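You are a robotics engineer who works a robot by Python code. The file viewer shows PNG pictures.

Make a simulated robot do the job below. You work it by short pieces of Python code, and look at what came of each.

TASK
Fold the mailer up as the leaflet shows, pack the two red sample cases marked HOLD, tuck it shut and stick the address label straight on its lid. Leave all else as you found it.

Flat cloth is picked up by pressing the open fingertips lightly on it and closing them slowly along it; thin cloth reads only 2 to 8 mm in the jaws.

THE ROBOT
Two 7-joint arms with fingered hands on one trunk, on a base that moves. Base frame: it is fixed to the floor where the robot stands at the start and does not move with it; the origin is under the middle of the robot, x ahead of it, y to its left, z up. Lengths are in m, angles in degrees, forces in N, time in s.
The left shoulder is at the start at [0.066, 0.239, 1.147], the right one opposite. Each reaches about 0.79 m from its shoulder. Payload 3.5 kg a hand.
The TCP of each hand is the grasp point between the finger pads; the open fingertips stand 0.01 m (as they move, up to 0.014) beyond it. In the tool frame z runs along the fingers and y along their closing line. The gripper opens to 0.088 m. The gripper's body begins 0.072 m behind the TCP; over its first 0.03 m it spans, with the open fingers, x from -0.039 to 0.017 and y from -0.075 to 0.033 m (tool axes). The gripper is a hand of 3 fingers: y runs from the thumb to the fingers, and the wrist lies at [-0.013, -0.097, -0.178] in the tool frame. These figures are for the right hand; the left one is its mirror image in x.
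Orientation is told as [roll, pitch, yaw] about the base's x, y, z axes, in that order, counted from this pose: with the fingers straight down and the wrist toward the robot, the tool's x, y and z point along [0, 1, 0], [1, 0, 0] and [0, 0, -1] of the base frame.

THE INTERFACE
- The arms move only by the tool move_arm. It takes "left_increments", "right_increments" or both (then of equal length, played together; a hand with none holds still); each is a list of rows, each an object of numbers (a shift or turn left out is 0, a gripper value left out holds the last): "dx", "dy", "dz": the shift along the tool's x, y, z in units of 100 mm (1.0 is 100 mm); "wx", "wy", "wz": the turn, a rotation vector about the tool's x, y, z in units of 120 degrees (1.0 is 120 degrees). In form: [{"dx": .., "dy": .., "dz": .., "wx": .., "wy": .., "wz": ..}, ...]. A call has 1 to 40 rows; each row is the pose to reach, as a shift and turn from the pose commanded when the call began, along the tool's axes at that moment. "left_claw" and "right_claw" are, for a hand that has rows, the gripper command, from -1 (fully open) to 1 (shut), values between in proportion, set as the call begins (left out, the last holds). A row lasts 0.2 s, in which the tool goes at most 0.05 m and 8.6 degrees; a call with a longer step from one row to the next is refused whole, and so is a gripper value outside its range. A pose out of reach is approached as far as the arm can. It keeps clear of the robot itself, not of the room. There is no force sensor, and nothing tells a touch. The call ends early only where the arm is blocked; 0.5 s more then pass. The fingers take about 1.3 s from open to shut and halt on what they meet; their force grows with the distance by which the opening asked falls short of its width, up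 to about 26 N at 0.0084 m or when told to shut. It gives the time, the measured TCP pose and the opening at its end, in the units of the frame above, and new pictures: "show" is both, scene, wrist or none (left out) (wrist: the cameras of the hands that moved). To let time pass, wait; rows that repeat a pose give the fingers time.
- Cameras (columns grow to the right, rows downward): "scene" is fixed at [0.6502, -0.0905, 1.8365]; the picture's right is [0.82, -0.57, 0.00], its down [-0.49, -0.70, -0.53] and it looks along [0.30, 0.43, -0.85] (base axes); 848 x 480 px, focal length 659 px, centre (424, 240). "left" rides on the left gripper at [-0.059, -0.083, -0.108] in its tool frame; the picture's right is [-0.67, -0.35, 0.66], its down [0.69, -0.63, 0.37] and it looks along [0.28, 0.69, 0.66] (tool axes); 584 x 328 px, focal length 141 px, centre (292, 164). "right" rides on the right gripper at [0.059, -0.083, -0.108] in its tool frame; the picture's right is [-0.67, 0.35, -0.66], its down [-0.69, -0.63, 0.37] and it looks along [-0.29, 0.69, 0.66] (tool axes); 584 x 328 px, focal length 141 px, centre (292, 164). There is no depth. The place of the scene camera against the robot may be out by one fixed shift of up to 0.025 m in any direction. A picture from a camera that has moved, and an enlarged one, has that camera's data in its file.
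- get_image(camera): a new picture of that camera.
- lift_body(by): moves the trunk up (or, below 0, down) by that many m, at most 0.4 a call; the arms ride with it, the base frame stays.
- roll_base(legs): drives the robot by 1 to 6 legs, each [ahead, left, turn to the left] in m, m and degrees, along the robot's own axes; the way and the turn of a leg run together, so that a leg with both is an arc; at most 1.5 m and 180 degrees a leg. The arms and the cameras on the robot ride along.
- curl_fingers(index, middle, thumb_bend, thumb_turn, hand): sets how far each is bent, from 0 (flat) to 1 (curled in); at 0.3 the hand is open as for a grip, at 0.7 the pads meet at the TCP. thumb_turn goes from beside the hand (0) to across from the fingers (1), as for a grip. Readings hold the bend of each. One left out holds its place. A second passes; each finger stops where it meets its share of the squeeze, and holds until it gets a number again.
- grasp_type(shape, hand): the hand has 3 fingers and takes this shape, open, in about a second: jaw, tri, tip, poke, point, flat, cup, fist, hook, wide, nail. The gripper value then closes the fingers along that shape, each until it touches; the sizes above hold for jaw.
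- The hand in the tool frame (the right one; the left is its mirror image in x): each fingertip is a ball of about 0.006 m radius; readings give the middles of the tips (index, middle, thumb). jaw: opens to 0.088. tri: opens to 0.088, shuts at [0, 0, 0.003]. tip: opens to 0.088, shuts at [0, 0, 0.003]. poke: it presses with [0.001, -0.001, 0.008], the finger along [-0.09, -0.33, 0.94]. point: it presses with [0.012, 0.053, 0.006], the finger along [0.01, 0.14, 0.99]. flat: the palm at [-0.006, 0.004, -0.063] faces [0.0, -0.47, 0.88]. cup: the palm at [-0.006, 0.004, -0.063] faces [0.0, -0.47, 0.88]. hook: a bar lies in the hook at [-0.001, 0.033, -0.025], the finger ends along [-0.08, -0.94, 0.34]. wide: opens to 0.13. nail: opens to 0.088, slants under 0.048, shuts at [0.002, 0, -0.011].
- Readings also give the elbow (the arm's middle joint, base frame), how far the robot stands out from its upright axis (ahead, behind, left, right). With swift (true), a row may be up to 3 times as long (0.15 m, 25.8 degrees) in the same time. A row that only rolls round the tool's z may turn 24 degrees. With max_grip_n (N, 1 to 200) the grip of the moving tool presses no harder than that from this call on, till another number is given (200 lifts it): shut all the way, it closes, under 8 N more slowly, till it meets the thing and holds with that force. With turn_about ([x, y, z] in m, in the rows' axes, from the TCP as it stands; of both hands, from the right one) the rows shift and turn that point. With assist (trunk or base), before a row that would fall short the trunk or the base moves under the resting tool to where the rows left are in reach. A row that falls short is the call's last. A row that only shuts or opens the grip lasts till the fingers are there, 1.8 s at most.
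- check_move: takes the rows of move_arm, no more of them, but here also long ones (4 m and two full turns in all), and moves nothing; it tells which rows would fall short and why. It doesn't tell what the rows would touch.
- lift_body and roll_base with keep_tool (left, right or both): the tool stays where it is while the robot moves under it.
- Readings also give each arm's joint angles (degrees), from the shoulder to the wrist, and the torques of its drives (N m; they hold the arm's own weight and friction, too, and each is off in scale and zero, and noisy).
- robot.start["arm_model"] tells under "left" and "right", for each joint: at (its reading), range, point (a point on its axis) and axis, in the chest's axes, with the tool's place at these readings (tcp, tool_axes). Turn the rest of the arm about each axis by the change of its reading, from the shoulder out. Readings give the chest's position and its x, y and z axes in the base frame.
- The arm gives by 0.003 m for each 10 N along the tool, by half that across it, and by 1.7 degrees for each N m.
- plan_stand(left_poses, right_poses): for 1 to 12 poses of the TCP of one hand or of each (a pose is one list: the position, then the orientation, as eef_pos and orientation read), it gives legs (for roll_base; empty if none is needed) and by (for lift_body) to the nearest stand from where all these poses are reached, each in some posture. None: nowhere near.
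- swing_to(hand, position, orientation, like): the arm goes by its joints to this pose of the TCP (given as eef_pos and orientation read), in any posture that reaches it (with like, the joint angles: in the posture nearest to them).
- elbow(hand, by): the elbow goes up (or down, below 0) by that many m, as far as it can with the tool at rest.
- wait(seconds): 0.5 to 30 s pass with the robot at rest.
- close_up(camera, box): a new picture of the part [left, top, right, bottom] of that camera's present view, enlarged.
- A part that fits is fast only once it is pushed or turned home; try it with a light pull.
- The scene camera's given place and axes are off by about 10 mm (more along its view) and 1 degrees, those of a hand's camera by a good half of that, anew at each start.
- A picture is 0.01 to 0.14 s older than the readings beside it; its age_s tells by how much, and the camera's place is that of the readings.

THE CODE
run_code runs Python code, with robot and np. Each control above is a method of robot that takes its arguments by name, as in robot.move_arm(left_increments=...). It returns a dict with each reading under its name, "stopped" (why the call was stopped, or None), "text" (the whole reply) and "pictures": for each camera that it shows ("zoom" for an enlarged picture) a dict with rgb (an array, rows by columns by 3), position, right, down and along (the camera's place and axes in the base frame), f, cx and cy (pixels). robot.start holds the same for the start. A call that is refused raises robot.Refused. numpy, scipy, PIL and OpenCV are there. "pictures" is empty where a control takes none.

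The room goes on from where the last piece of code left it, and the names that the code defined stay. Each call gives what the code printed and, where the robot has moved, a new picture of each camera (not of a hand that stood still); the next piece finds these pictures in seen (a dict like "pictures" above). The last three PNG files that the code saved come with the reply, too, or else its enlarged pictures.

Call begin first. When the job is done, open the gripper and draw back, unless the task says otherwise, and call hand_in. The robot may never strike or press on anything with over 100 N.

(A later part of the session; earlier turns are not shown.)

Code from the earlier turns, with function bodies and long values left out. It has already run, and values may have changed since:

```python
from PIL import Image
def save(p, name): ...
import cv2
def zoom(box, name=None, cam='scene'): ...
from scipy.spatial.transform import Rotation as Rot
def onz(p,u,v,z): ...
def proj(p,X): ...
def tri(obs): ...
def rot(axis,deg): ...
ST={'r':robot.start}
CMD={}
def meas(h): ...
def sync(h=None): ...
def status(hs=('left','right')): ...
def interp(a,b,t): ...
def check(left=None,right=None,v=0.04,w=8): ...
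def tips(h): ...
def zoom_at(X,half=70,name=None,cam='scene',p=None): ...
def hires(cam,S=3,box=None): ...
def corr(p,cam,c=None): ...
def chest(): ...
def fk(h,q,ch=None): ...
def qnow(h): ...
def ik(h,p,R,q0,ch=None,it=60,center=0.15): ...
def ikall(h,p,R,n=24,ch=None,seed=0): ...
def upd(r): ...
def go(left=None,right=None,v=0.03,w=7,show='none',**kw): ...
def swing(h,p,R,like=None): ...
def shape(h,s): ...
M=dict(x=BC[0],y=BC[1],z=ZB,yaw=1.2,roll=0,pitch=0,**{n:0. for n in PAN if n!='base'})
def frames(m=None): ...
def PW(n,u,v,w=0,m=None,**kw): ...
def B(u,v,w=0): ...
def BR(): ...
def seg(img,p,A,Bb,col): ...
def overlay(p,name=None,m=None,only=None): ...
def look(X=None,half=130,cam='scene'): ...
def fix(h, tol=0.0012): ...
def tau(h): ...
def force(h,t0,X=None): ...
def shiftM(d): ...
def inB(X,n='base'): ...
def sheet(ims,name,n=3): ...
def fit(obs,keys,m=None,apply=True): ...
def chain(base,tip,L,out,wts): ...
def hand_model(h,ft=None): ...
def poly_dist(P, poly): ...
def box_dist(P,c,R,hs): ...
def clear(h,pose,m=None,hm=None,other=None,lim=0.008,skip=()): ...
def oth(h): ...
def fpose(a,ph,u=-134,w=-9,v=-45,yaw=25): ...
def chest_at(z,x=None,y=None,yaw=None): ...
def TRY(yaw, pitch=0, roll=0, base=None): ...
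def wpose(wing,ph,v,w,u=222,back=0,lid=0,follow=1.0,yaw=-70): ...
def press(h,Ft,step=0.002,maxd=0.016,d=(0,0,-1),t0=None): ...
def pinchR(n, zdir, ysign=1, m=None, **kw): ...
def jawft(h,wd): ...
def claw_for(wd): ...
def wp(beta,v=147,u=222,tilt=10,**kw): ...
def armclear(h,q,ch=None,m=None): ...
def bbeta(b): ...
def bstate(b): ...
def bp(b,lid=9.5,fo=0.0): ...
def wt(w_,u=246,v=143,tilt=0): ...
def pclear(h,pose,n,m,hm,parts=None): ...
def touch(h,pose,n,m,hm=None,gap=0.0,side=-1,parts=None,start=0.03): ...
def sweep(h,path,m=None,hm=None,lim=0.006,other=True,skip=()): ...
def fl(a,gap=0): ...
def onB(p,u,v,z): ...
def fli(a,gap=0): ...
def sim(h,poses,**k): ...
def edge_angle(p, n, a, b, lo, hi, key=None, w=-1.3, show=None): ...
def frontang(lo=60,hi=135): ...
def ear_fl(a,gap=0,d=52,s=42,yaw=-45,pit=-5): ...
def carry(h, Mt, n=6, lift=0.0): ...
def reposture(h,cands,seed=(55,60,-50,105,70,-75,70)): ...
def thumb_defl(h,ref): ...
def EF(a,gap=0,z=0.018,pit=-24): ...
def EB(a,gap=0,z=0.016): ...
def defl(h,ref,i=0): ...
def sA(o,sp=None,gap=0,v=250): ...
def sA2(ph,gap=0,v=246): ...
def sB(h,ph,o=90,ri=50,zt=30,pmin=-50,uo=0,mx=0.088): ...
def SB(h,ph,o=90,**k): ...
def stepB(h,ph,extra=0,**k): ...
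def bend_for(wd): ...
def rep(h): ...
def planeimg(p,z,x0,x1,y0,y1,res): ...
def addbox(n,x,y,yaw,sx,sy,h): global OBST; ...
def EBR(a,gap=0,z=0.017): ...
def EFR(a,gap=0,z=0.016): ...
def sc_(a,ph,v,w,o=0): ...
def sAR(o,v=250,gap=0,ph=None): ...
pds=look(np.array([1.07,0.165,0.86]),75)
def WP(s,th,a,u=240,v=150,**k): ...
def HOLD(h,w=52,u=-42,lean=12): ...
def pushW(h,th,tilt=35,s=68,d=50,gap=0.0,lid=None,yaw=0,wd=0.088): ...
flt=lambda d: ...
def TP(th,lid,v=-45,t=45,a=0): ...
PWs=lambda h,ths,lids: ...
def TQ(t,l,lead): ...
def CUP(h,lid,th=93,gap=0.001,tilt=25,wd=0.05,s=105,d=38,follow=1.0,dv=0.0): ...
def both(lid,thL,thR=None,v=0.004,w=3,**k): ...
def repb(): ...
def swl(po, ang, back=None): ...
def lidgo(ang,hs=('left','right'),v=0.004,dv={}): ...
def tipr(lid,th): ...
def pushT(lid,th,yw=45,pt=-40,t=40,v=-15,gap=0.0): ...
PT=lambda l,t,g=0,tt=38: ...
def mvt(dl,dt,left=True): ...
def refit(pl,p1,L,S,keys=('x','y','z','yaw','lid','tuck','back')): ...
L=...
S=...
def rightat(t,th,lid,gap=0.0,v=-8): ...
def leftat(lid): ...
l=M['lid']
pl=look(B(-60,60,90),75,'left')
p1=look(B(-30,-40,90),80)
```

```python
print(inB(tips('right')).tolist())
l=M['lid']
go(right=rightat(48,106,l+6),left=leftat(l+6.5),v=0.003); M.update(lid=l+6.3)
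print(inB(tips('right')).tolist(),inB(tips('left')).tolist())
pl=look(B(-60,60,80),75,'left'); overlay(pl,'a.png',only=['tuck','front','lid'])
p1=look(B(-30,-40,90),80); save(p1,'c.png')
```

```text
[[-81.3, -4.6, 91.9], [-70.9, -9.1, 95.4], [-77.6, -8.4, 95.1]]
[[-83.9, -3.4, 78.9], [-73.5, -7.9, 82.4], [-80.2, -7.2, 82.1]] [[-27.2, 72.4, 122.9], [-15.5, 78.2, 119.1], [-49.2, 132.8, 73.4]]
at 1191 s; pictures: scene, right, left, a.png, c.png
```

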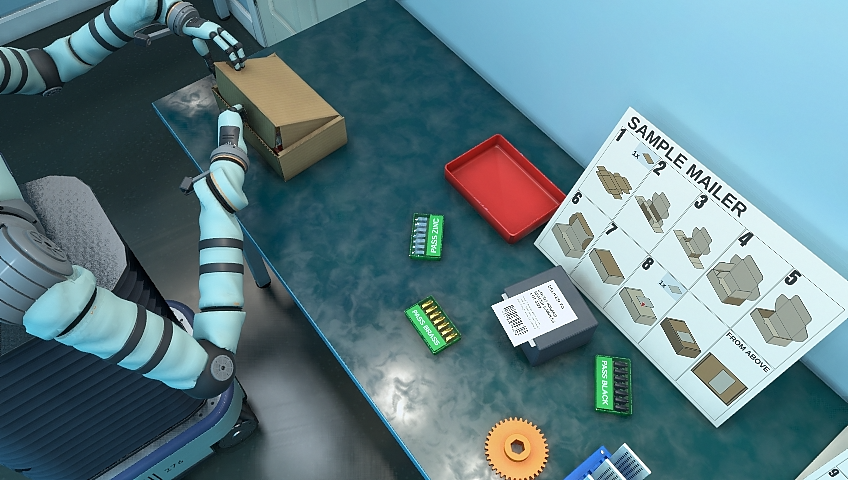

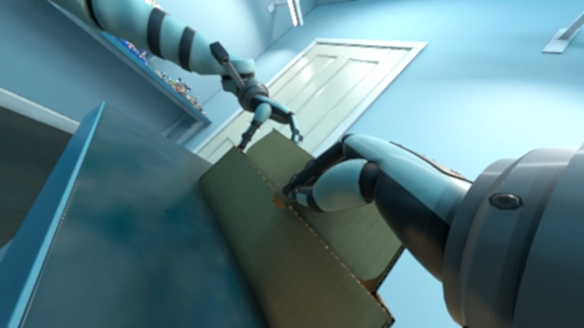

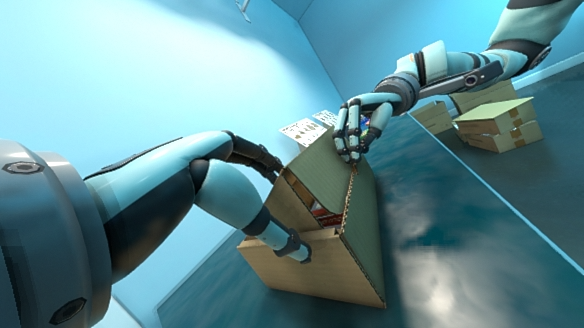

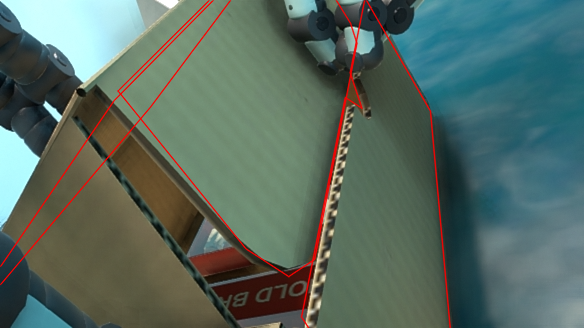

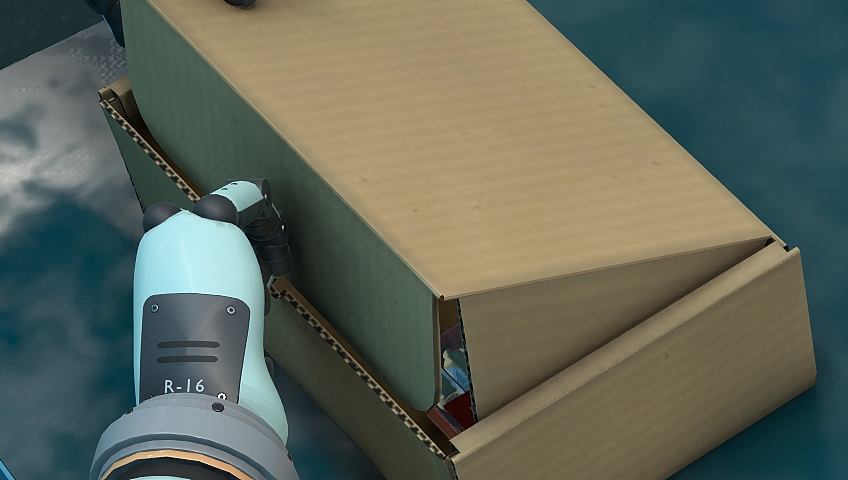

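```python
M['lid']=65
go(left=leftat(73),v=0.003); M.update(lid=71)
print(inB(tips('right')).tolist(),inB(tips('left')).tolist()); rep('left')
pl=look(B(-60,60,80),75,'left'); overlay(pl,'a.png',only=['tuck','front','lid'])
p1=look(B(-30,-40,90),80); save(p1,'c.png'); overlay(p1,'b.png',only=['lid','tuck','wingR','spR','spL','front'])
```

```text
[[-84.2, -3.5, 78.8], [-73.8, -8.4, 80.9], [-80.6, -7.3, 82.0]] [[-31.5, 72.2, 110.3], [-19.4, 77.3, 107.1], [-53.4, 132.4, 60.5]]
[0.53, 0.54, 0.24, 1.0] 0.0653 [[-31.5, 72.2, 110.3], [-19.4, 77.3, 107.1], [-53.4, 132.4, 60.5]] [0.5 1.5 1.6]
at 1193 s; pictures: scene, left, a.png, c.png, b.png
```

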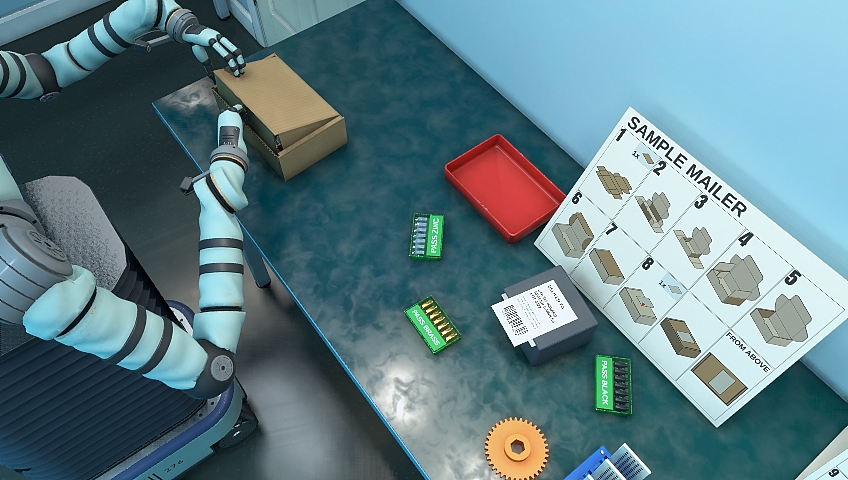

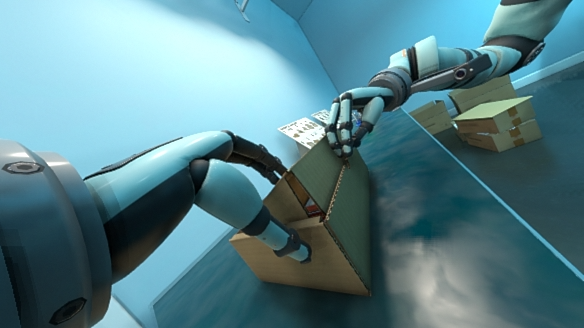

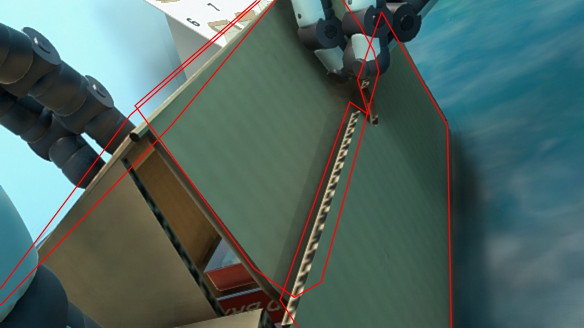

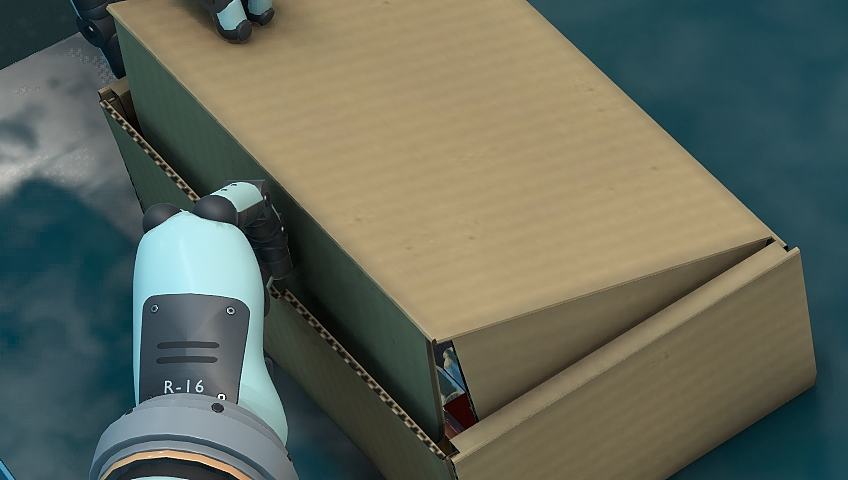

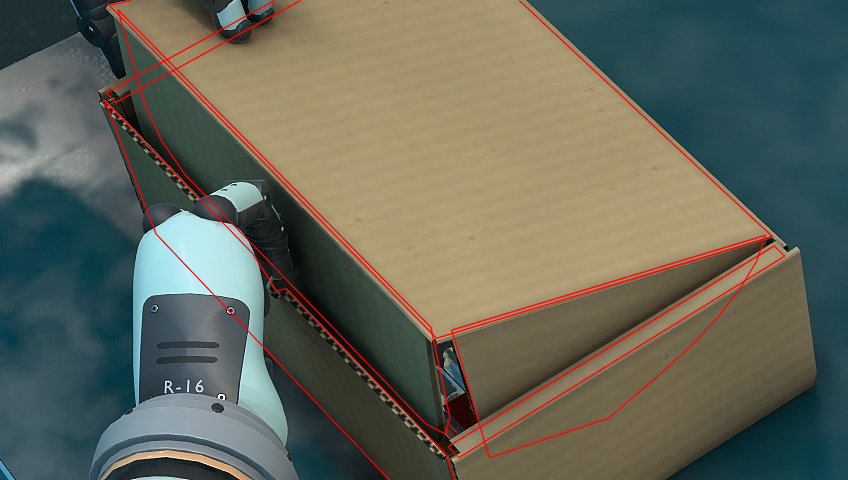

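```python
M.update(lid=72,tuck=100)
go(right=[(CMD['right'][0]+BR()@[-0.02,0,0.008],None),(CMD['right'][0]+BR()@[-0.035,-0.05,0.05],None)],v=0.006)
P=[leftat(l) for l in (77,82,87)]
print(sweep('left',P,m=dict(M,lid=90,tuck=90),lim=0.02,skip=('lid','wingL','tuck'))); mg,Q=sim('left',P); print(armclear('left',Q[-1],m=dict(M,lid=90,tuck=90)))
t0=tau('left')
go(left=P,v=0.003); M.update(lid=86,tuck=92); rep('left'); print(force('left',t0))
p1=look(B(0,0,70),110); save(p1,'c.png'); overlay(p1,'b.png',only=['lid','spR','spL','front'])
prr=look(B(-60,0,70),110,'right'); save(prr,'a.png')
```

```text
{'thumbTip>front': (16.5, 2), 'thumb>feL': (11.9, 0), 'thumbTip>feL': (10.5, 0), 'thumb>outL': (8.6, 0), 'thumbTip>outL': (7.2, 0), 'thumb>spL': (12.2, 0), 'thumbTip>spL': (16.8, 0), 'thumb>inL': (16.5, 0), 'thumbTip>inL': (15.1, 0), 'thumb>front': (17.5, 2)}
left worst margin 42 at pose 0 [ 32.  32.  -5. 102. 112. -70. -18.] end [ 30.  30.  -5. 101. 111. -70. -21.]
('table', 83, [0.58, 1.15, 0.85])
[0.55, 0.54, 0.24, 1.0] 0.0643 [[-39.0, 72.4, 79.7], [-24.7, 76.3, 77.3], [-59.6, 131.3, 30.8]] [0.6 0.3 0.6]
[0.2287 0.622  0.1124]
at 1199 s; pictures: scene, right, left, c.png, b.png, a.png
```

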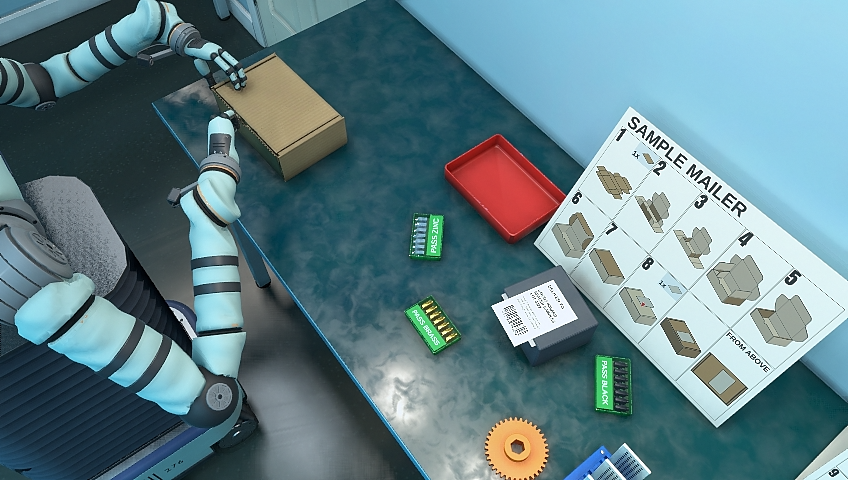

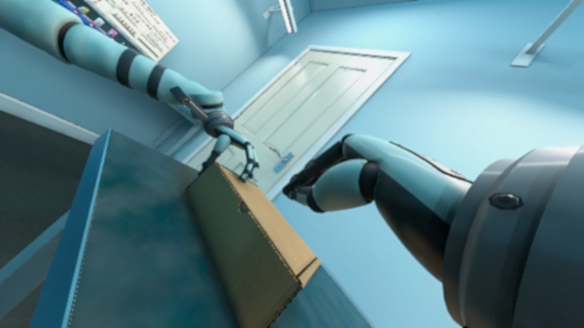

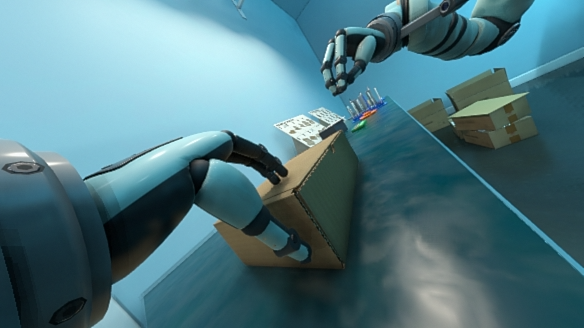

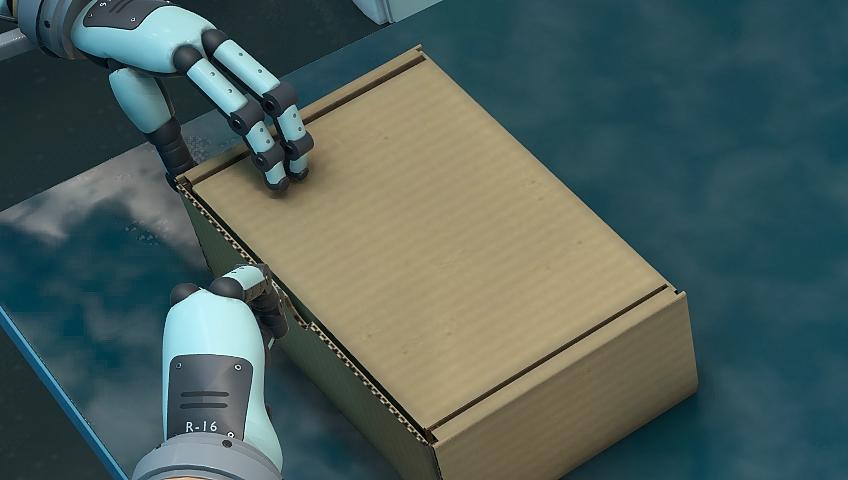

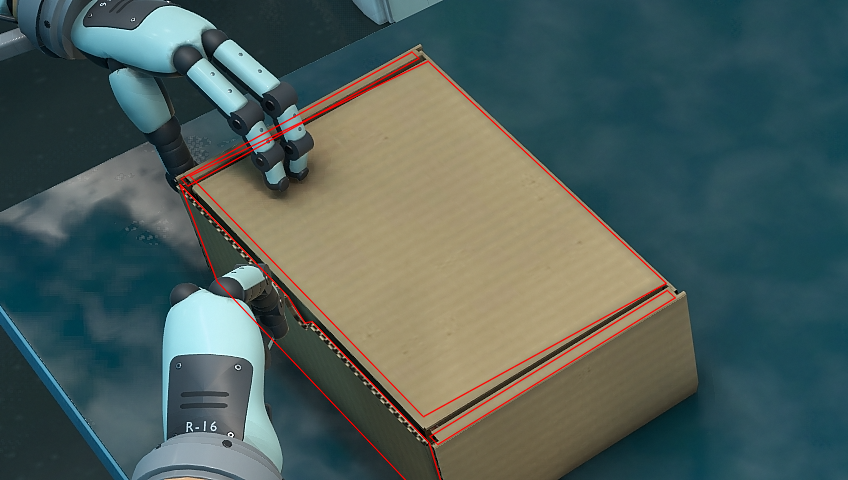

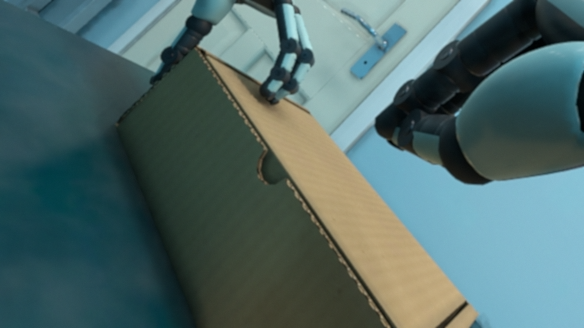

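```python
go(left=(CMD['left'][0]+[0,0,-0.002],None),v=0.002); rep('left')
pa=look(B(-60,-20,70),60,'right')
go(left=[(CMD['left'][0]+BR()@[0,0.003,0.02],None),(CMD['left'][0]+BR()@[-0.01,0.08,0.06],None)],v=0.006)
upd(robot.wait(seconds=3))
pb=look(B(-60,-20,70),60,'right'); sheet([pa['rgb'],pb['rgb']],'a.png',2)
p1=look(B(0,0,70),100); save(p1,'c.png')
pl=look(B(0,60,60),110,'left'); save(pl,'b.png')
```

```text
[0.55, 0.53, 0.24, 1.0] 0.0643 [[-39.1, 73.0, 79.8], [-24.9, 76.9, 77.4], [-59.7, 131.9, 30.9]] [0.4 0.9 2.7]
at 1207 s; pictures: scene, left, a.png, c.png, b.png
```

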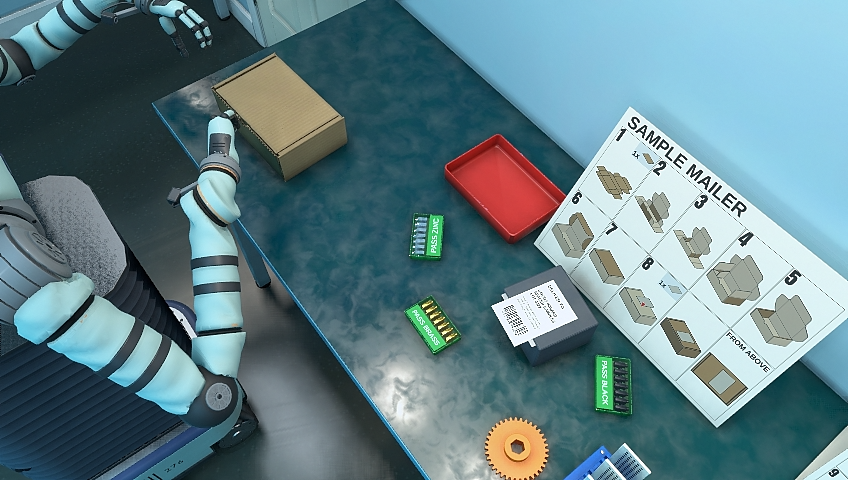

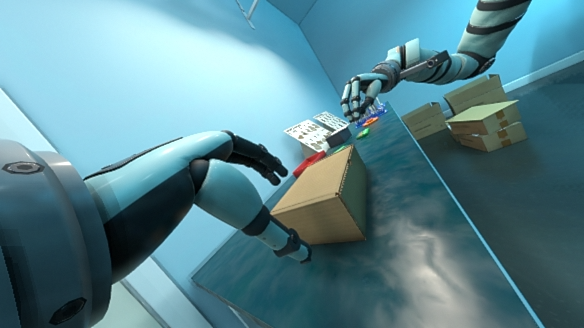

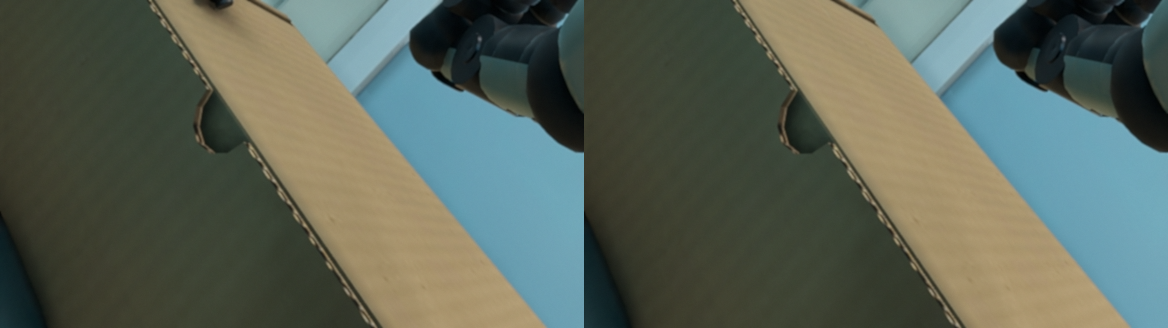

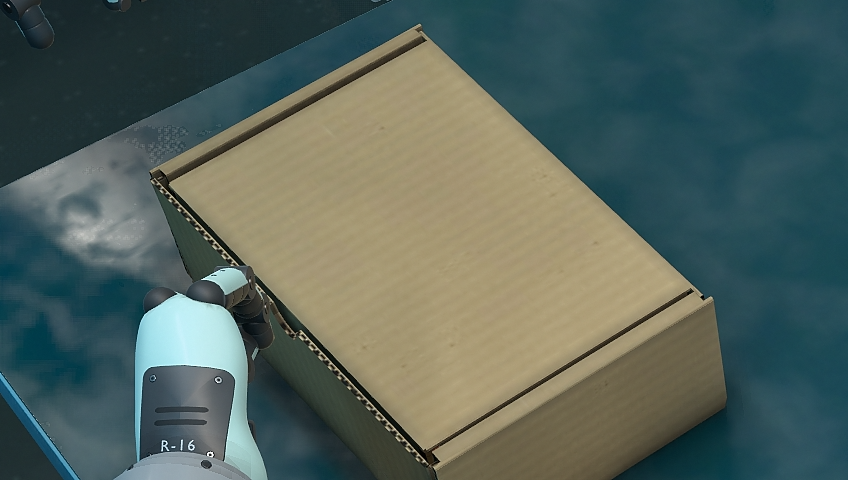

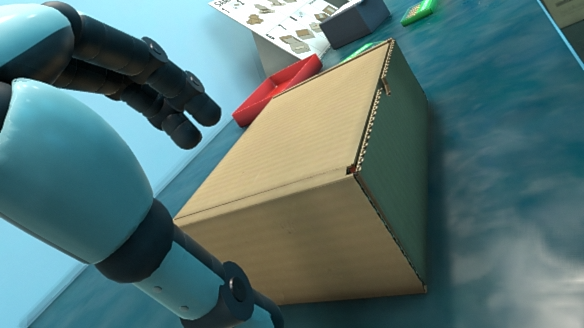

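```python
M.update(lid=90,tuck=92)
a=zoom([670,330,790,430],None,'scene'); save(a,'a.png')
b=zoom([600,255,720,365],None,'scene'); save(b,'b.png')
c=hires('scene',4,box=(535,100,848,430)); save(c,'c.png')
```

```text
at 1207 s; pictures: a.png, b.png, c.png
```

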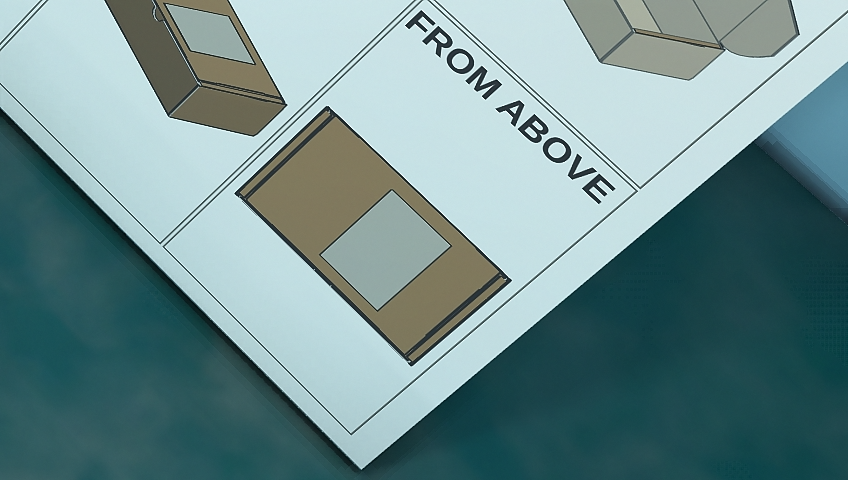

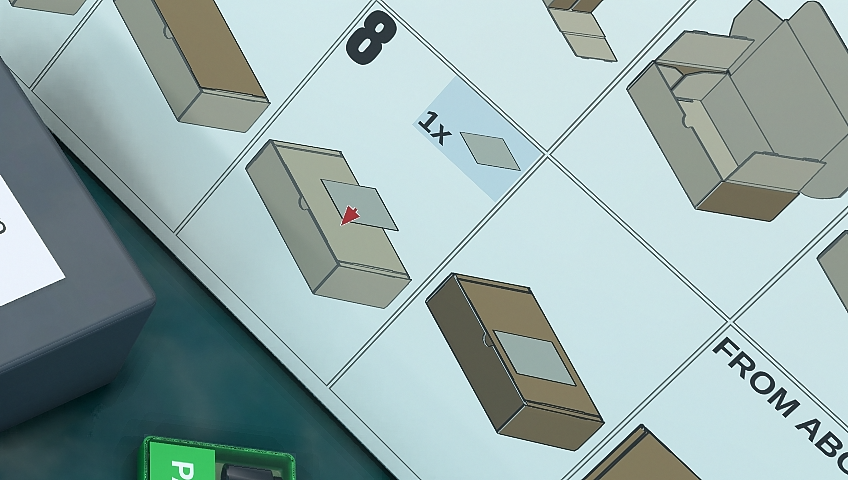

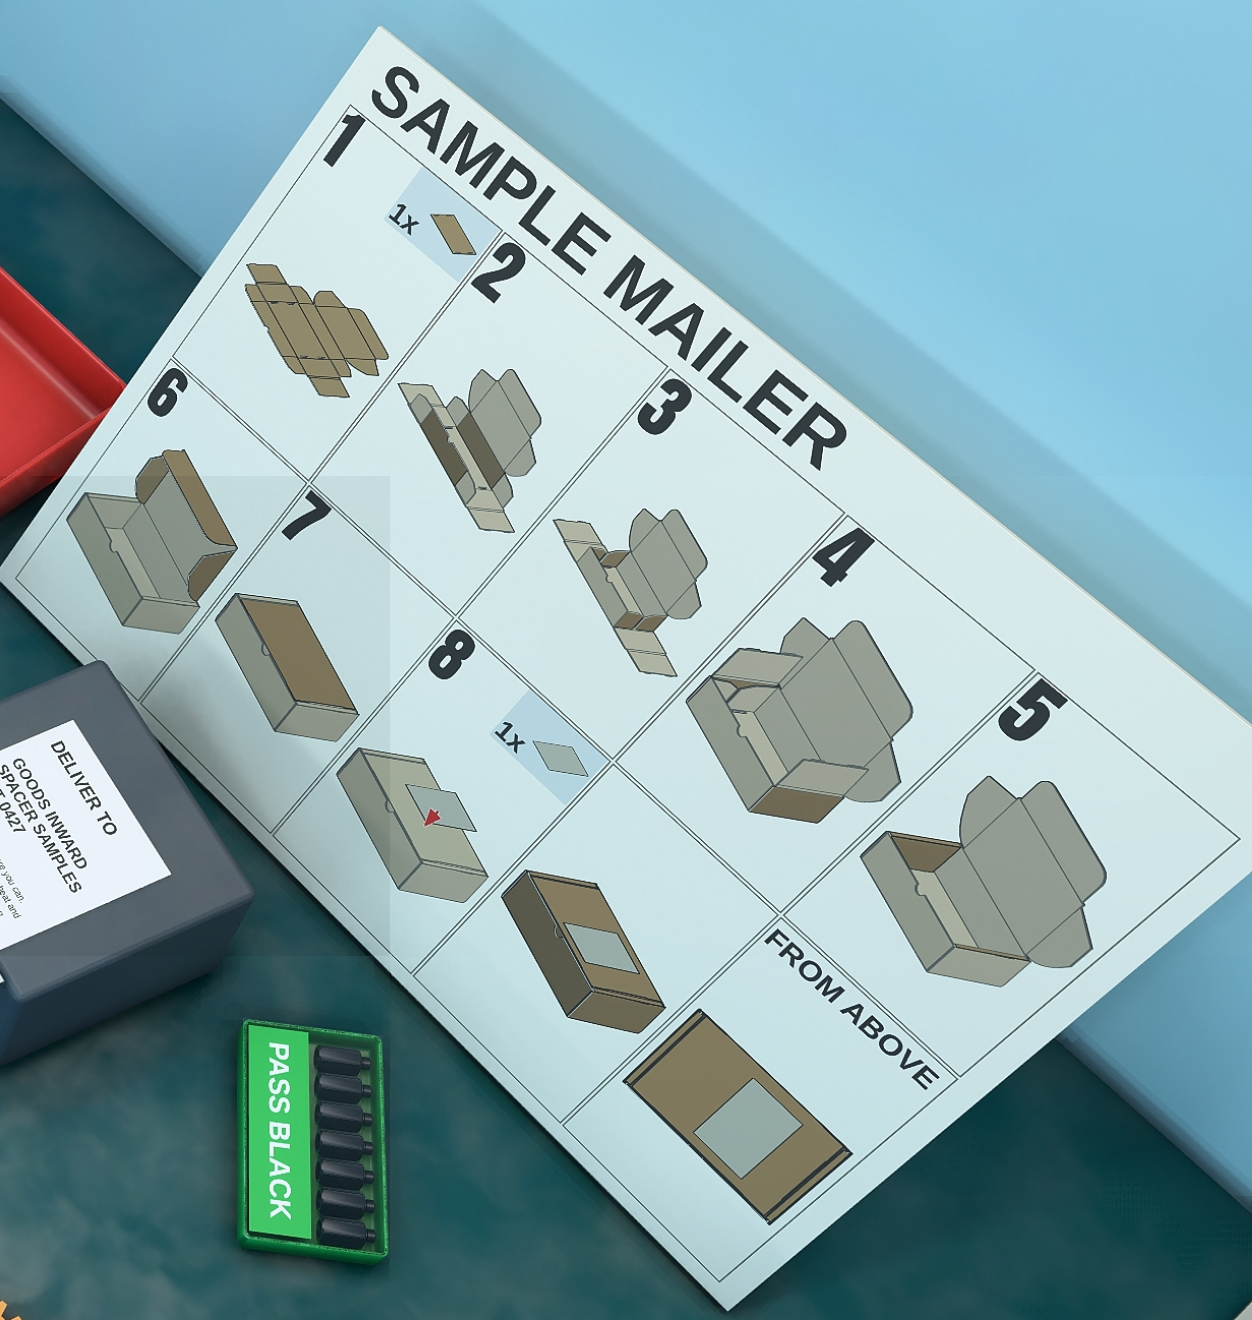

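```python
Hm=cv2.getPerspectiveTransform(np.float32([(328,107),(511,280),(413,365),(236,194)]),np.float32([(76,117.8),(76,-117.8),(-76,-117.8),(-76,117.8)]))
Lc=cv2.perspectiveTransform(np.float32([[(391,189),(451,246),(377,310),(320,255)]]),Hm)[0]; print(np.round(Lc,1),Lc.mean(0))
zl=0.8775
for nm,px in (('FL',(145,186)),('BL',(494,40)),('BR',(632,258)),('FR',(275,414))): print(nm,onz(pds,*px,zl))
for nm,px in (('barL_front',(201,123)),('barL_back',(222,113)),('barR_front',(374,418)),('barR_back',(396,408)),('topFL',(214,92)),('topFR',(415,438)),('topBR',(748,287))): print(nm,onz(pds,*px,zl-0.001))
save({'rgb':planeimg(pds,zl,0.97,1.16,0.08,0.26,0.00025)},'a.png')
```

```text
[[ 56.9  19.9]
 [ 56.8 -57.5]
 [-58.5 -56.3]
 [-58.4  19.1]] [ -0.772  -18.7001]
FL [1.0099 0.2198 0.8775]
BL [1.1216 0.1966 0.8775]
BR [1.1062 0.122  0.8775]
FR [0.9948 0.1452 0.8775]
barL_front [1.0359 0.2262 0.8765]
barL_back [1.0429 0.2252 0.8765]
barR_front [1.0163 0.1285 0.8765]
barR_back [1.0232 0.1272 0.8765]
topFL [1.0454 0.2317 0.8765]
topFR [1.0216 0.1175 0.8765]
topBR [1.1268 0.0966 0.8765]
at 1207 s; pictures: a.png
```

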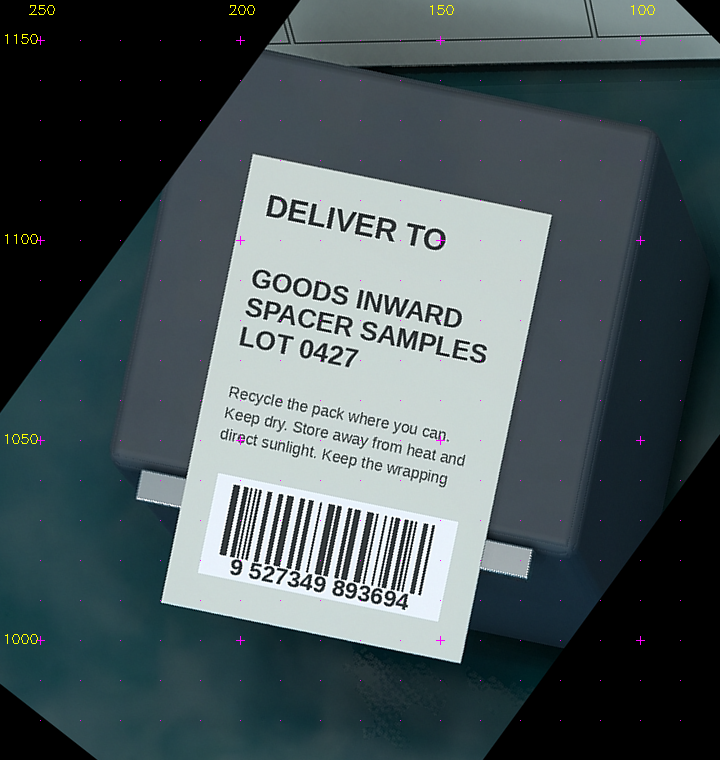

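```python
LC=np.array([1.0581,0.1709,0.8775]); LY=-11.7; eL=rot([0,0,1],LY)[:,0]
def RL(yaw,pitch=0,up=False):
    # tool z forward (pitched down by pitch), thumb on top unless up
    z=rot([0,0,1],yaw)@rot([0,1,0],pitch)@[1,0,0]; y=rot([0,0,1],yaw)@rot([0,1,0],pitch)@[0,0,1 if up else -1]
    return np.stack([np.cross(y,z),y,z],1)
pk=(LC-eL*(0.057-0.009),RL(LY,0)); pp=(B(-47,-19,97),RL(M['yaw'],13))
print(ST['r']['robot x, y, heading'],chest()[0]); status()
for nm,po in (('pick',pk),('place',pp)):
    for q,mg,el in ikall('right',*po,n=40)[:6]: print(nm,np.round(q),round(mg),np.round(el,2))
for dy in (-0.2,-0.35):
  ch=chest_at(1.12,0.38,0.78+dy)
  for nm,po in (('pick',pk),('place',pp)):
    for q,mg,el in ikall('right',*po,n=30,ch=ch)[:3]: print(dy,nm,np.round(q),round(mg),np.round(el,2))
```

```text
[0.3806, 0.7774, 0.5] [0.4159 0.7793 1.0946]
left pos [0.8791 0.9747 0.9281] ori [-16.6, -39.4, -54.8] w 0.0639 err mm [-0.4  1.  -1.2] deg [-0.4  0.2 -0.1] 
   q [27.4, 42.6, 3.5, 105.7, 126.2, -75.5, -16.5] elbow [0.566, 1.2116, 0.881]
right pos [0.837  0.7432 0.9375] ori [-0.1, -50.1, 52.2] w 0.0001 err mm [-0.1  0.9  1. ] deg [ 0.  -0.1 -0.2] 
   q [27.4, 43.7, -27.3, 133.9, 41.6, -33.7, 25.3] elbow [0.5724, 0.3576, 0.8729]
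pick [  71.   90.  -91.   77.   54.  -11. -116.] 56 [0.59 0.27 1.12]
pick [  37.   84.  -39.   76. -123.   27.   24.] 41 [0.57 0.26 1.06]
pick [  56.   89.  -70.   77. -123.   16.   42.] 41 [0.58 0.26 1.1 ]
pick [  52.   89.  -64.   77.   67.  -18. -133.] 39 [0.58 0.26 1.09]
pick [ 77.  16.  99.  77.  10. -85. 132.] 39 [0.75 0.5  0.98]
pick [  83.   90. -108.   77.   33.   -7.  -91.] 39 [0.61 0.27 1.13]
place [ 100.   34.  -88.  114.   77. -100.  -45.] 30 [0.78 0.51 1.11]
place [ 46.  -2. -33. 112. 117. 139. -16.] 21 [0.64 0.6  0.85]
place [  45.   -4.  -31.  112.   40. -138.  -93.] 19 [0.63 0.61 0.84]
place [ 121.   30. -109.  114. -147.   77.   97.] 17 [0.76 0.55 1.21]
-0.2 pick [  30.   53.  -18.   99.   39.  -69. -115.] 45 [0.57 0.12 0.95]
-0.2 pick [ 42.  69. -44.  99.  39. -60. -95.] 45 [0.6  0.09 1.03]
-0.2 pick [ 60.  76. -71. 100.  36. -53. -79.] 44 [0.62 0.09 1.09]
-0.2 place [ 114.   -7. -101.   63.   89.  -78.  -57.] 16 [0.71 0.52 1.15]
-0.2 place [ 119.   -8. -107.   62. -126.   72.   83.] 15 [0.7  0.53 1.17]
-0.2 place [  85.  -11.  -64.   62.   57. -106.  -66.] 12 [0.7  0.5  1.03]
-0.35 pick [  35.   28.  -20.  103.   26.  -90. -108.] 41 [0.61 0.08 0.88]
-0.35 pick [ 49.  49. -46. 103.  37. -87. -83.] 41 [0.65 0.01 0.97]
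-0.35 pick [ 68.  58. -74. 104.  41. -81. -65.] 40 [0.69 0.   1.05]
at 1207 s; pictures: none, as the robot has not moved
```

```python
pl_=[(B(-50,170,200),TRY(-60,-25)),(B(0,130,210),TRY(-70,0))]
print(sweep('left',pl_,lim=0.02)); sim('left',pl_); print(check(left=pl_))
R1=CMD['right'][1]; Rg=RL(0,15)
print(np.degrees(Rot.from_matrix(R1.T@Rg).as_rotvec()))
pr_=[(np.array([0.88,0.66,1.0]),R1),(np.array([0.93,0.60,1.01]),interp((LC,R1),(LC,Rg),0.5)[1]),(np.array([0.93,0.58,1.0]),Rg)]
print(sweep('right',pr_,lim=0.02)); mg,Q=sim('right',pr_); print(np.round(Q)); print(check(right=pr_))
```

```text
{}
left worst margin 26 at pose 0 [ 40.  60.  -3. 118. 109. -74.   9.] end [ 76.  56. -32.  93. 123. -99.  14.]
every row is in reach
left fingertips at the last pose, as now bent (base frame): [[0.942, 0.916, 1.012], [0.955, 0.922, 1.012], [0.918, 0.991, 1.015]]
[  62.4969  -31.0582 -140.0945]
{}
right worst margin 11 at pose 0 [ 30.  51. -24. 133.  48. -30.  25.] end [ 136.   71. -123.  127. -132.   62.   77.]
[[  36.   70.  -25.  128.   63.  -15.   20.]
 [ 141.   78. -134.  111.  -32.   28.   59.]
 [ 136.   71. -123.  127. -132.   62.   77.]]
every row is in reach
right fingertips at the last pose, as now bent (base frame): [[0.93, 0.575, 1.0], [0.93, 0.587, 0.996], [0.928, 0.581, 1.0]]
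at 1207 s; pictures: scene
```

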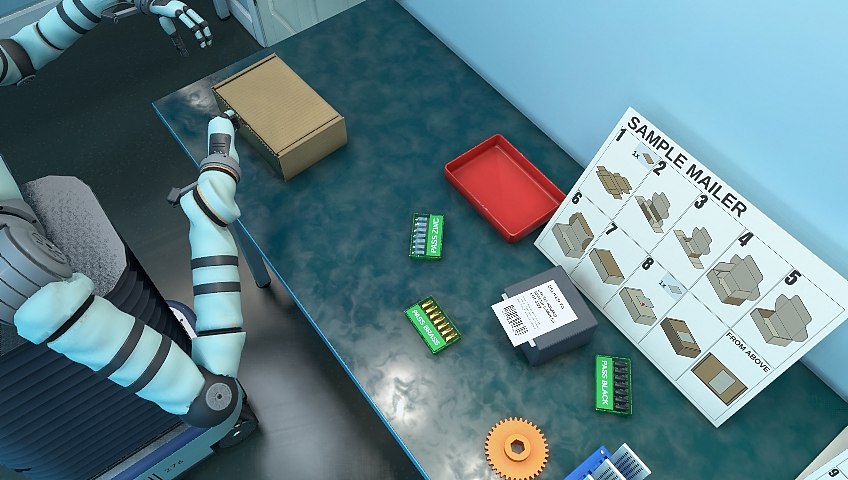

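```python
go(left=pl_[0],v=0.025,w=6)
go(right=(np.array([0.89,0.72,1.03]),R1),v=0.02); status(['right'])
p_=np.array([0.96,0.68,1.05]); Rg=RL(-5,20)
q,e,mg,pts=ik('right',p_,Rg,np.array([80,50,-70,110,60,-80,-65.]),center=0.0); print(np.round(q),e,mg,pts[3])
q0=qnow('right')
for s in np.linspace(0,1,7):
    p,R,pts,_=fk('right',q0+(q-q0)*s); print(np.round(p,3),clear('right',(p,R),lim=0.05,other=oth('left')),armclear('right',q0+(q-q0)*s))
```

```text
right pos [0.8869 0.7196 1.0317] ori [0.1, -50.0, 52.2] w 0.0001 err mm [-3.1 -0.4  1.7] deg [ 0.   0.1 -0. ] 
   q [44.6, 54.5, -22.9, 128.9, 58.6, -36.6, 31.6] elbow [0.6393, 0.3315, 0.9535]
[ 106.   52.  -70.  107.  107. -110.  -61.] 4.192113909061959e-16 36.95904335613416 [0.7491 0.429  1.177 ]
[0.885 0.717 1.036] {} ('table', 139, [0.64, 0.33, 0.96])
[0.898 0.733 1.01 ] {} ('table', 140, [0.67, 0.34, 0.98])
[0.909 0.737 0.992] {} ('table', 157, [0.7, 0.36, 1.01])
[0.921 0.731 0.986] {} ('table', 186, [0.73, 0.38, 1.05])
[0.934 0.717 0.994] {} ('table', 223, [0.74, 0.4, 1.09])
[0.947 0.699 1.016] {} ('box', 247, [0.75, 0.41, 1.13])
[0.96 0.68 1.05] {} ('box', 272, [0.75, 0.43, 1.18])
at 1209 s; pictures: scene, right, left
```

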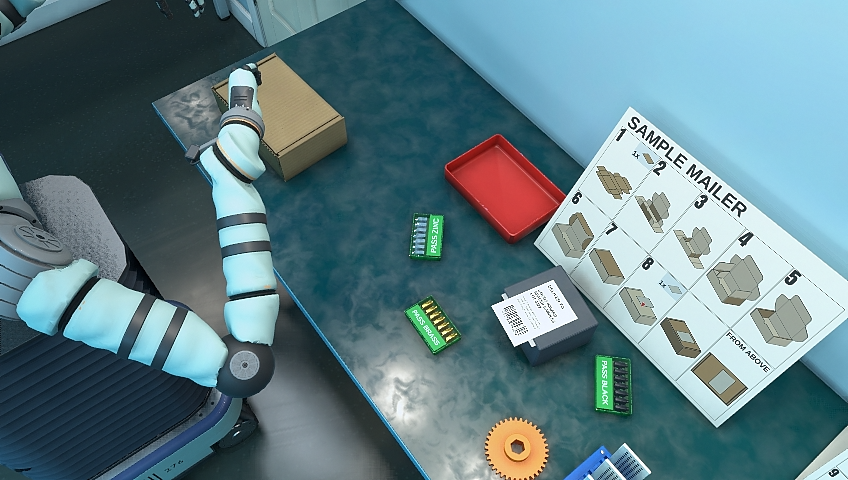

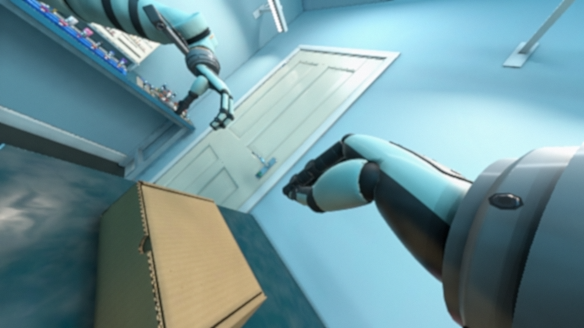

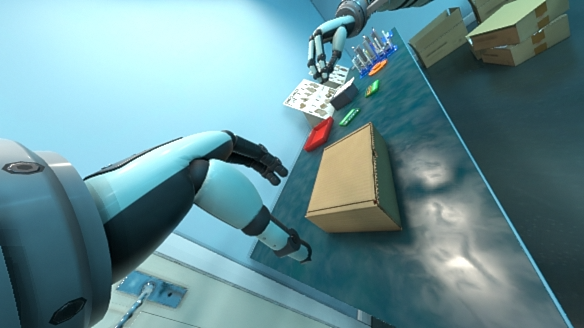

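```python
swing('right',p_,Rg,q); status(['right'])
upd(robot.roll_base(legs=[[0,-0.25,0]])); sync(); print(ST['r']['robot x, y, heading']); status()
h='right'; hm=hand_model(h,jawft(h,0.024))
Rk=RL(LY,0); Xk=LC-eL*(0.057-0.008)
way=[(np.array([0.95,0.26,0.97]),RL(LY,8)),(Xk-eL*0.045+[0,0,0.002],Rk),(Xk,Rk)]
print(sweep(h,way,hm=hm,lim=0.02)); mg,Q=sim(h,way); print(np.round(Q),[armclear(h,q) for q in Q]); print(check(right=way))
```

```text
right pos [0.9602 0.6798 1.0494] ori [0.4, 70.1, 175.2] w 0.0001 err mm [ 0.2 -0.2 -0.6] deg [-0.1 -0.1 -0.2] 
   q [107.3, 53.0, -70.6, 108.1, 107.7, -109.9, -60.4] elbow [0.7484, 0.4283, 1.1806]
[0.3834, 0.5289, 0.8]
left pos [0.8875 0.7323 1.0048] ori [-0.5, -25.3, -54.6] w 0.0641 err mm [0. 0. 0.] deg [0. 0. 0.] 
   q [40.0, 59.5, -1.4, 118.3, 110.1, -75.4, 10.3] elbow [0.6053, 1.0122, 0.9704]
right pos [0.9639 0.4367 1.0496] ori [0.4, 70.2, 175.5] w 0.0001 err mm [0. 0. 0.] deg [0. 0. 0.] 
   q [107.4, 53.0, -70.6, 108.1, 107.7, -109.9, -60.4] elbow [0.7518, 0.1833, 1.1797]
{'middleTip>disp': (4.9, 2), 'index>disp': (9.3, 2), 'indexTip>disp': (5.1, 2), 'middle>disp': (7.7, 2), 'thumbTip>disp': (9.0, 2), 'thumb>disp': (14.5, 2)}
right worst margin 16 at pose 0 [ 84.  80. -72. 128.  74. -91. -65.] end [ 68.  78. -74. 110.  41. -65. -72.]
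[[ 84.  80. -72. 128.  74. -91. -65.]
 [ 66.  82. -74. 121.  39. -71. -65.]
 [ 68.  78. -74. 110.  41. -65. -72.]] [('table', 234, [0.66, 0.05, 1.13]), ('table', 120, [0.63, 0.03, 1.09]), ('passB', 114, [0.64, 0.04, 1.08])]
every row is in reach
right fingertips at the last pose, as now bent (base frame): [[1.012, 0.176, 0.879], [1.015, 0.187, 0.875], [1.011, 0.182, 0.878]]
at 1214 s; pictures: scene, right, left
```

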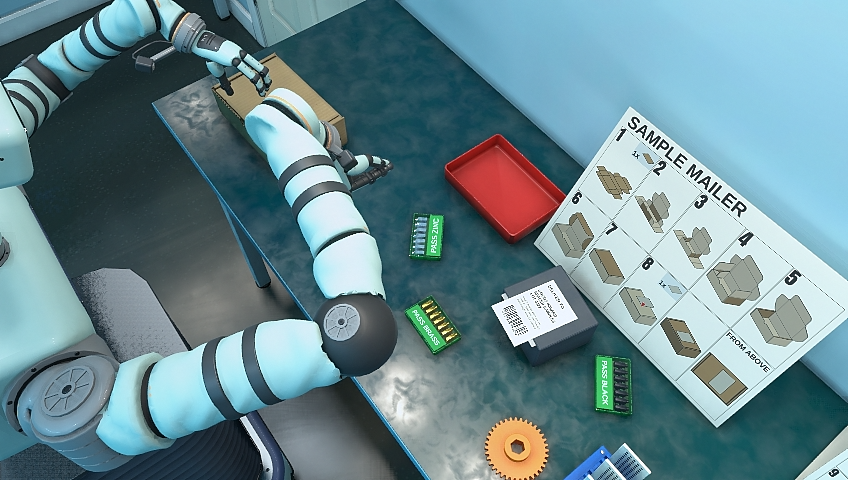

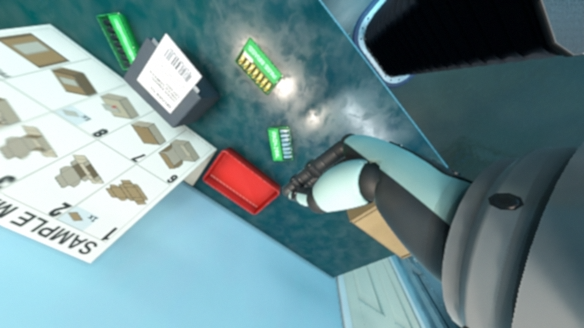

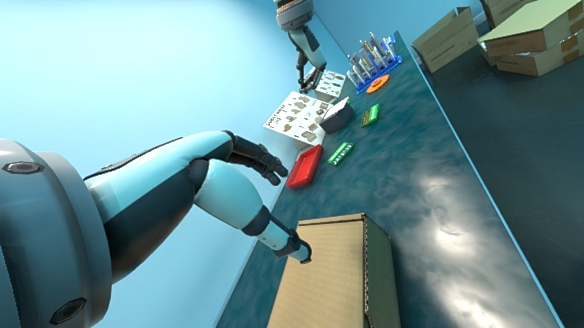

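```python
shape(h,'jaw')
go(right=way[:2],v=0.02,w=5,right_claw=claw_for(0.022),max_grip_n=200); fix(h,0.0008)
print(tips(h),ST['r']['right_fingertips'])
pq=corr(zoom_at(LC-eL*0.03,75,cam='right'),'right'); 
Lp=np.array([[1.0099,0.2198,zl],[1.1216,0.1966,zl],[1.1062,0.122,zl],[0.9948,0.1452,zl]])
img=np.ascontiguousarray(pq['rgb']).copy()
for i in range(4): seg(img,pq,Lp[i],Lp[(i+1)%4],(255,0,0))
Image.fromarray(img).save('a.png'); print(proj(pq,Lp))
ps=look(LC-eL*0.05,70); save(ps,'b.png')
pl=corr(zoom_at(LC-eL*0.05,30,cam='left'),'left'); save(pl,'c.png')
```

```text
[[0.967  0.1824 0.8615]
 [0.9702 0.1963 0.8618]
 [0.968  0.1884 0.8964]] [[0.0055, 0.0174, 0.0029], [-0.0087, 0.0171, 0.0032], [-0.0007, -0.0175, 0.0026]]
[[415.6012 220.415 ]
 [257.808  249.7755]
 [125.1786 150.0719]
 [242.448   70.8154]]
at 1220 s; pictures: scene, right, a.png, b.png, c.png
```

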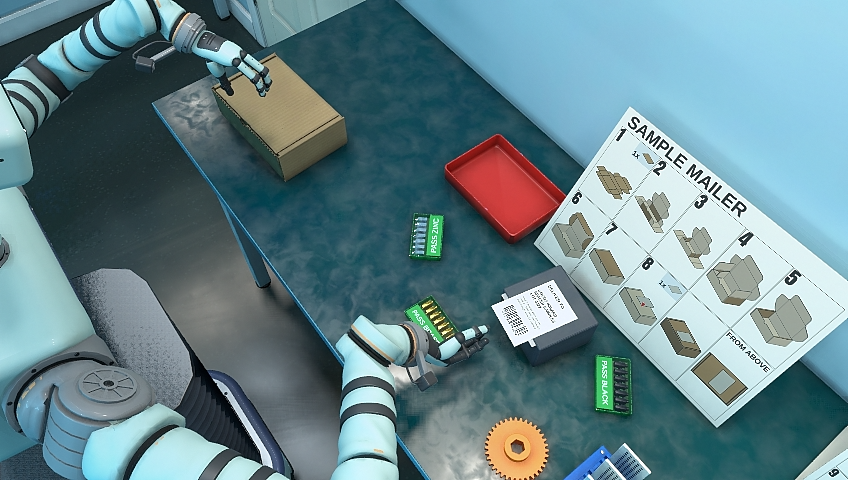

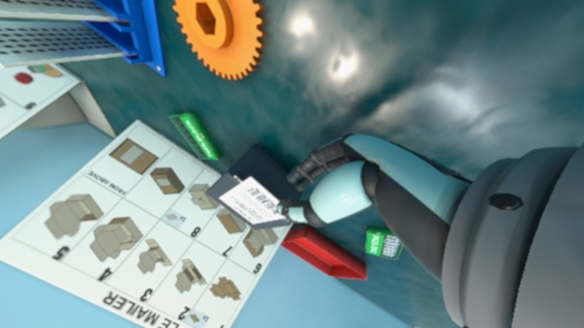

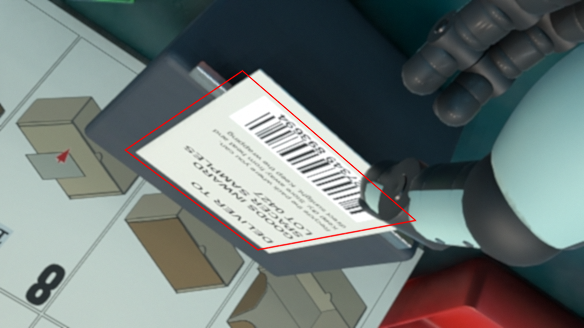

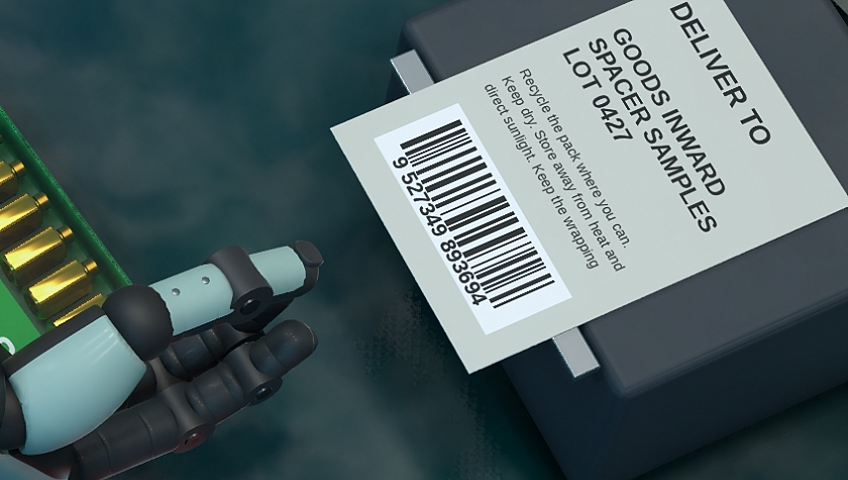

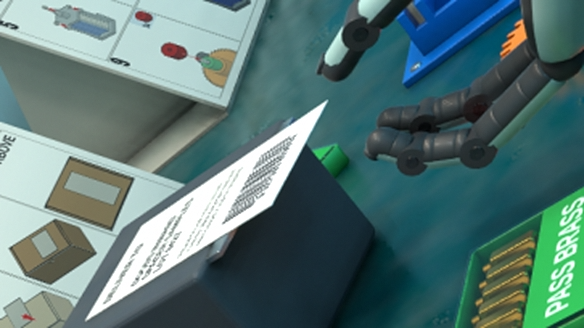

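```python
print('FR',tri([(pq,259,69),(ps,470,373)]),tri([(pq,259,69),(pl,328,100)]),tri([(ps,470,373),(pl,328,100)]))
print('FL',tri([(ps,330,128),(pl,273,205)]))
print('BR',tri([(pq,135,152),(pds,632,258)])); print('BL',tri([(pq,268,253),(pds,494,40)]),tri([(pq,268,253),(pl,86,320)]))
T=tips(h); print(proj(pq,T),proj(ps,T),proj(pl,T))
for z in (0.8775,0.875,0.873): print(z,onz(pq,259,69,z),onz(pq,135,152,z),onz(pq,268,253,z))
```

```text
FR (array([0.997 , 0.1475, 0.872 ]), [0.0011251382863870186, 0.0011251382863870522]) (array([0.9909, 0.1487, 0.8775]), [0.0011478281100564796, 0.0011478281100564525]) (array([0.9937, 0.1447, 0.8776]), [0.0008581226802205499, 0.0008581226802210578])
FL (array([1.0088, 0.2196, 0.8771]), [0.0009159325390634855, 0.0009159325390635473])
BR (array([1.108 , 0.1241, 0.8748]), [0.001453575882635416, 0.0014535758826353965])
BL (array([1.1228, 0.1996, 0.8754]), [0.0022410230087124344, 0.002241023008712416]) (array([1.1172, 0.2007, 0.8783]), [0.0006538168239884982, 0.0006538168239882097])
[[408.088   66.4363]
 [439.1012  99.2067]
 [374.0131 178.7747]] [[288.537  346.8553]
 [264.8788 299.9175]
 [288.0193 272.4969]] [[393.3786 127.8859]
 [382.1797 147.6975]
 [339.0061  71.5404]]
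0.8775 [0.9886 0.1488 0.8775] [1.1016 0.1261 0.8775] [1.1176 0.2009 0.8775]
0.875 [0.9928 0.1487 0.875 ] [1.1091 0.1253 0.875 ] [1.1256 0.2023 0.875 ]
0.873 [0.9962 0.1486 0.873 ] [1.1151 0.1247 0.873 ] [1.132  0.2034 0.873 ]
at 1220 s; pictures: none, as the robot has not moved
```

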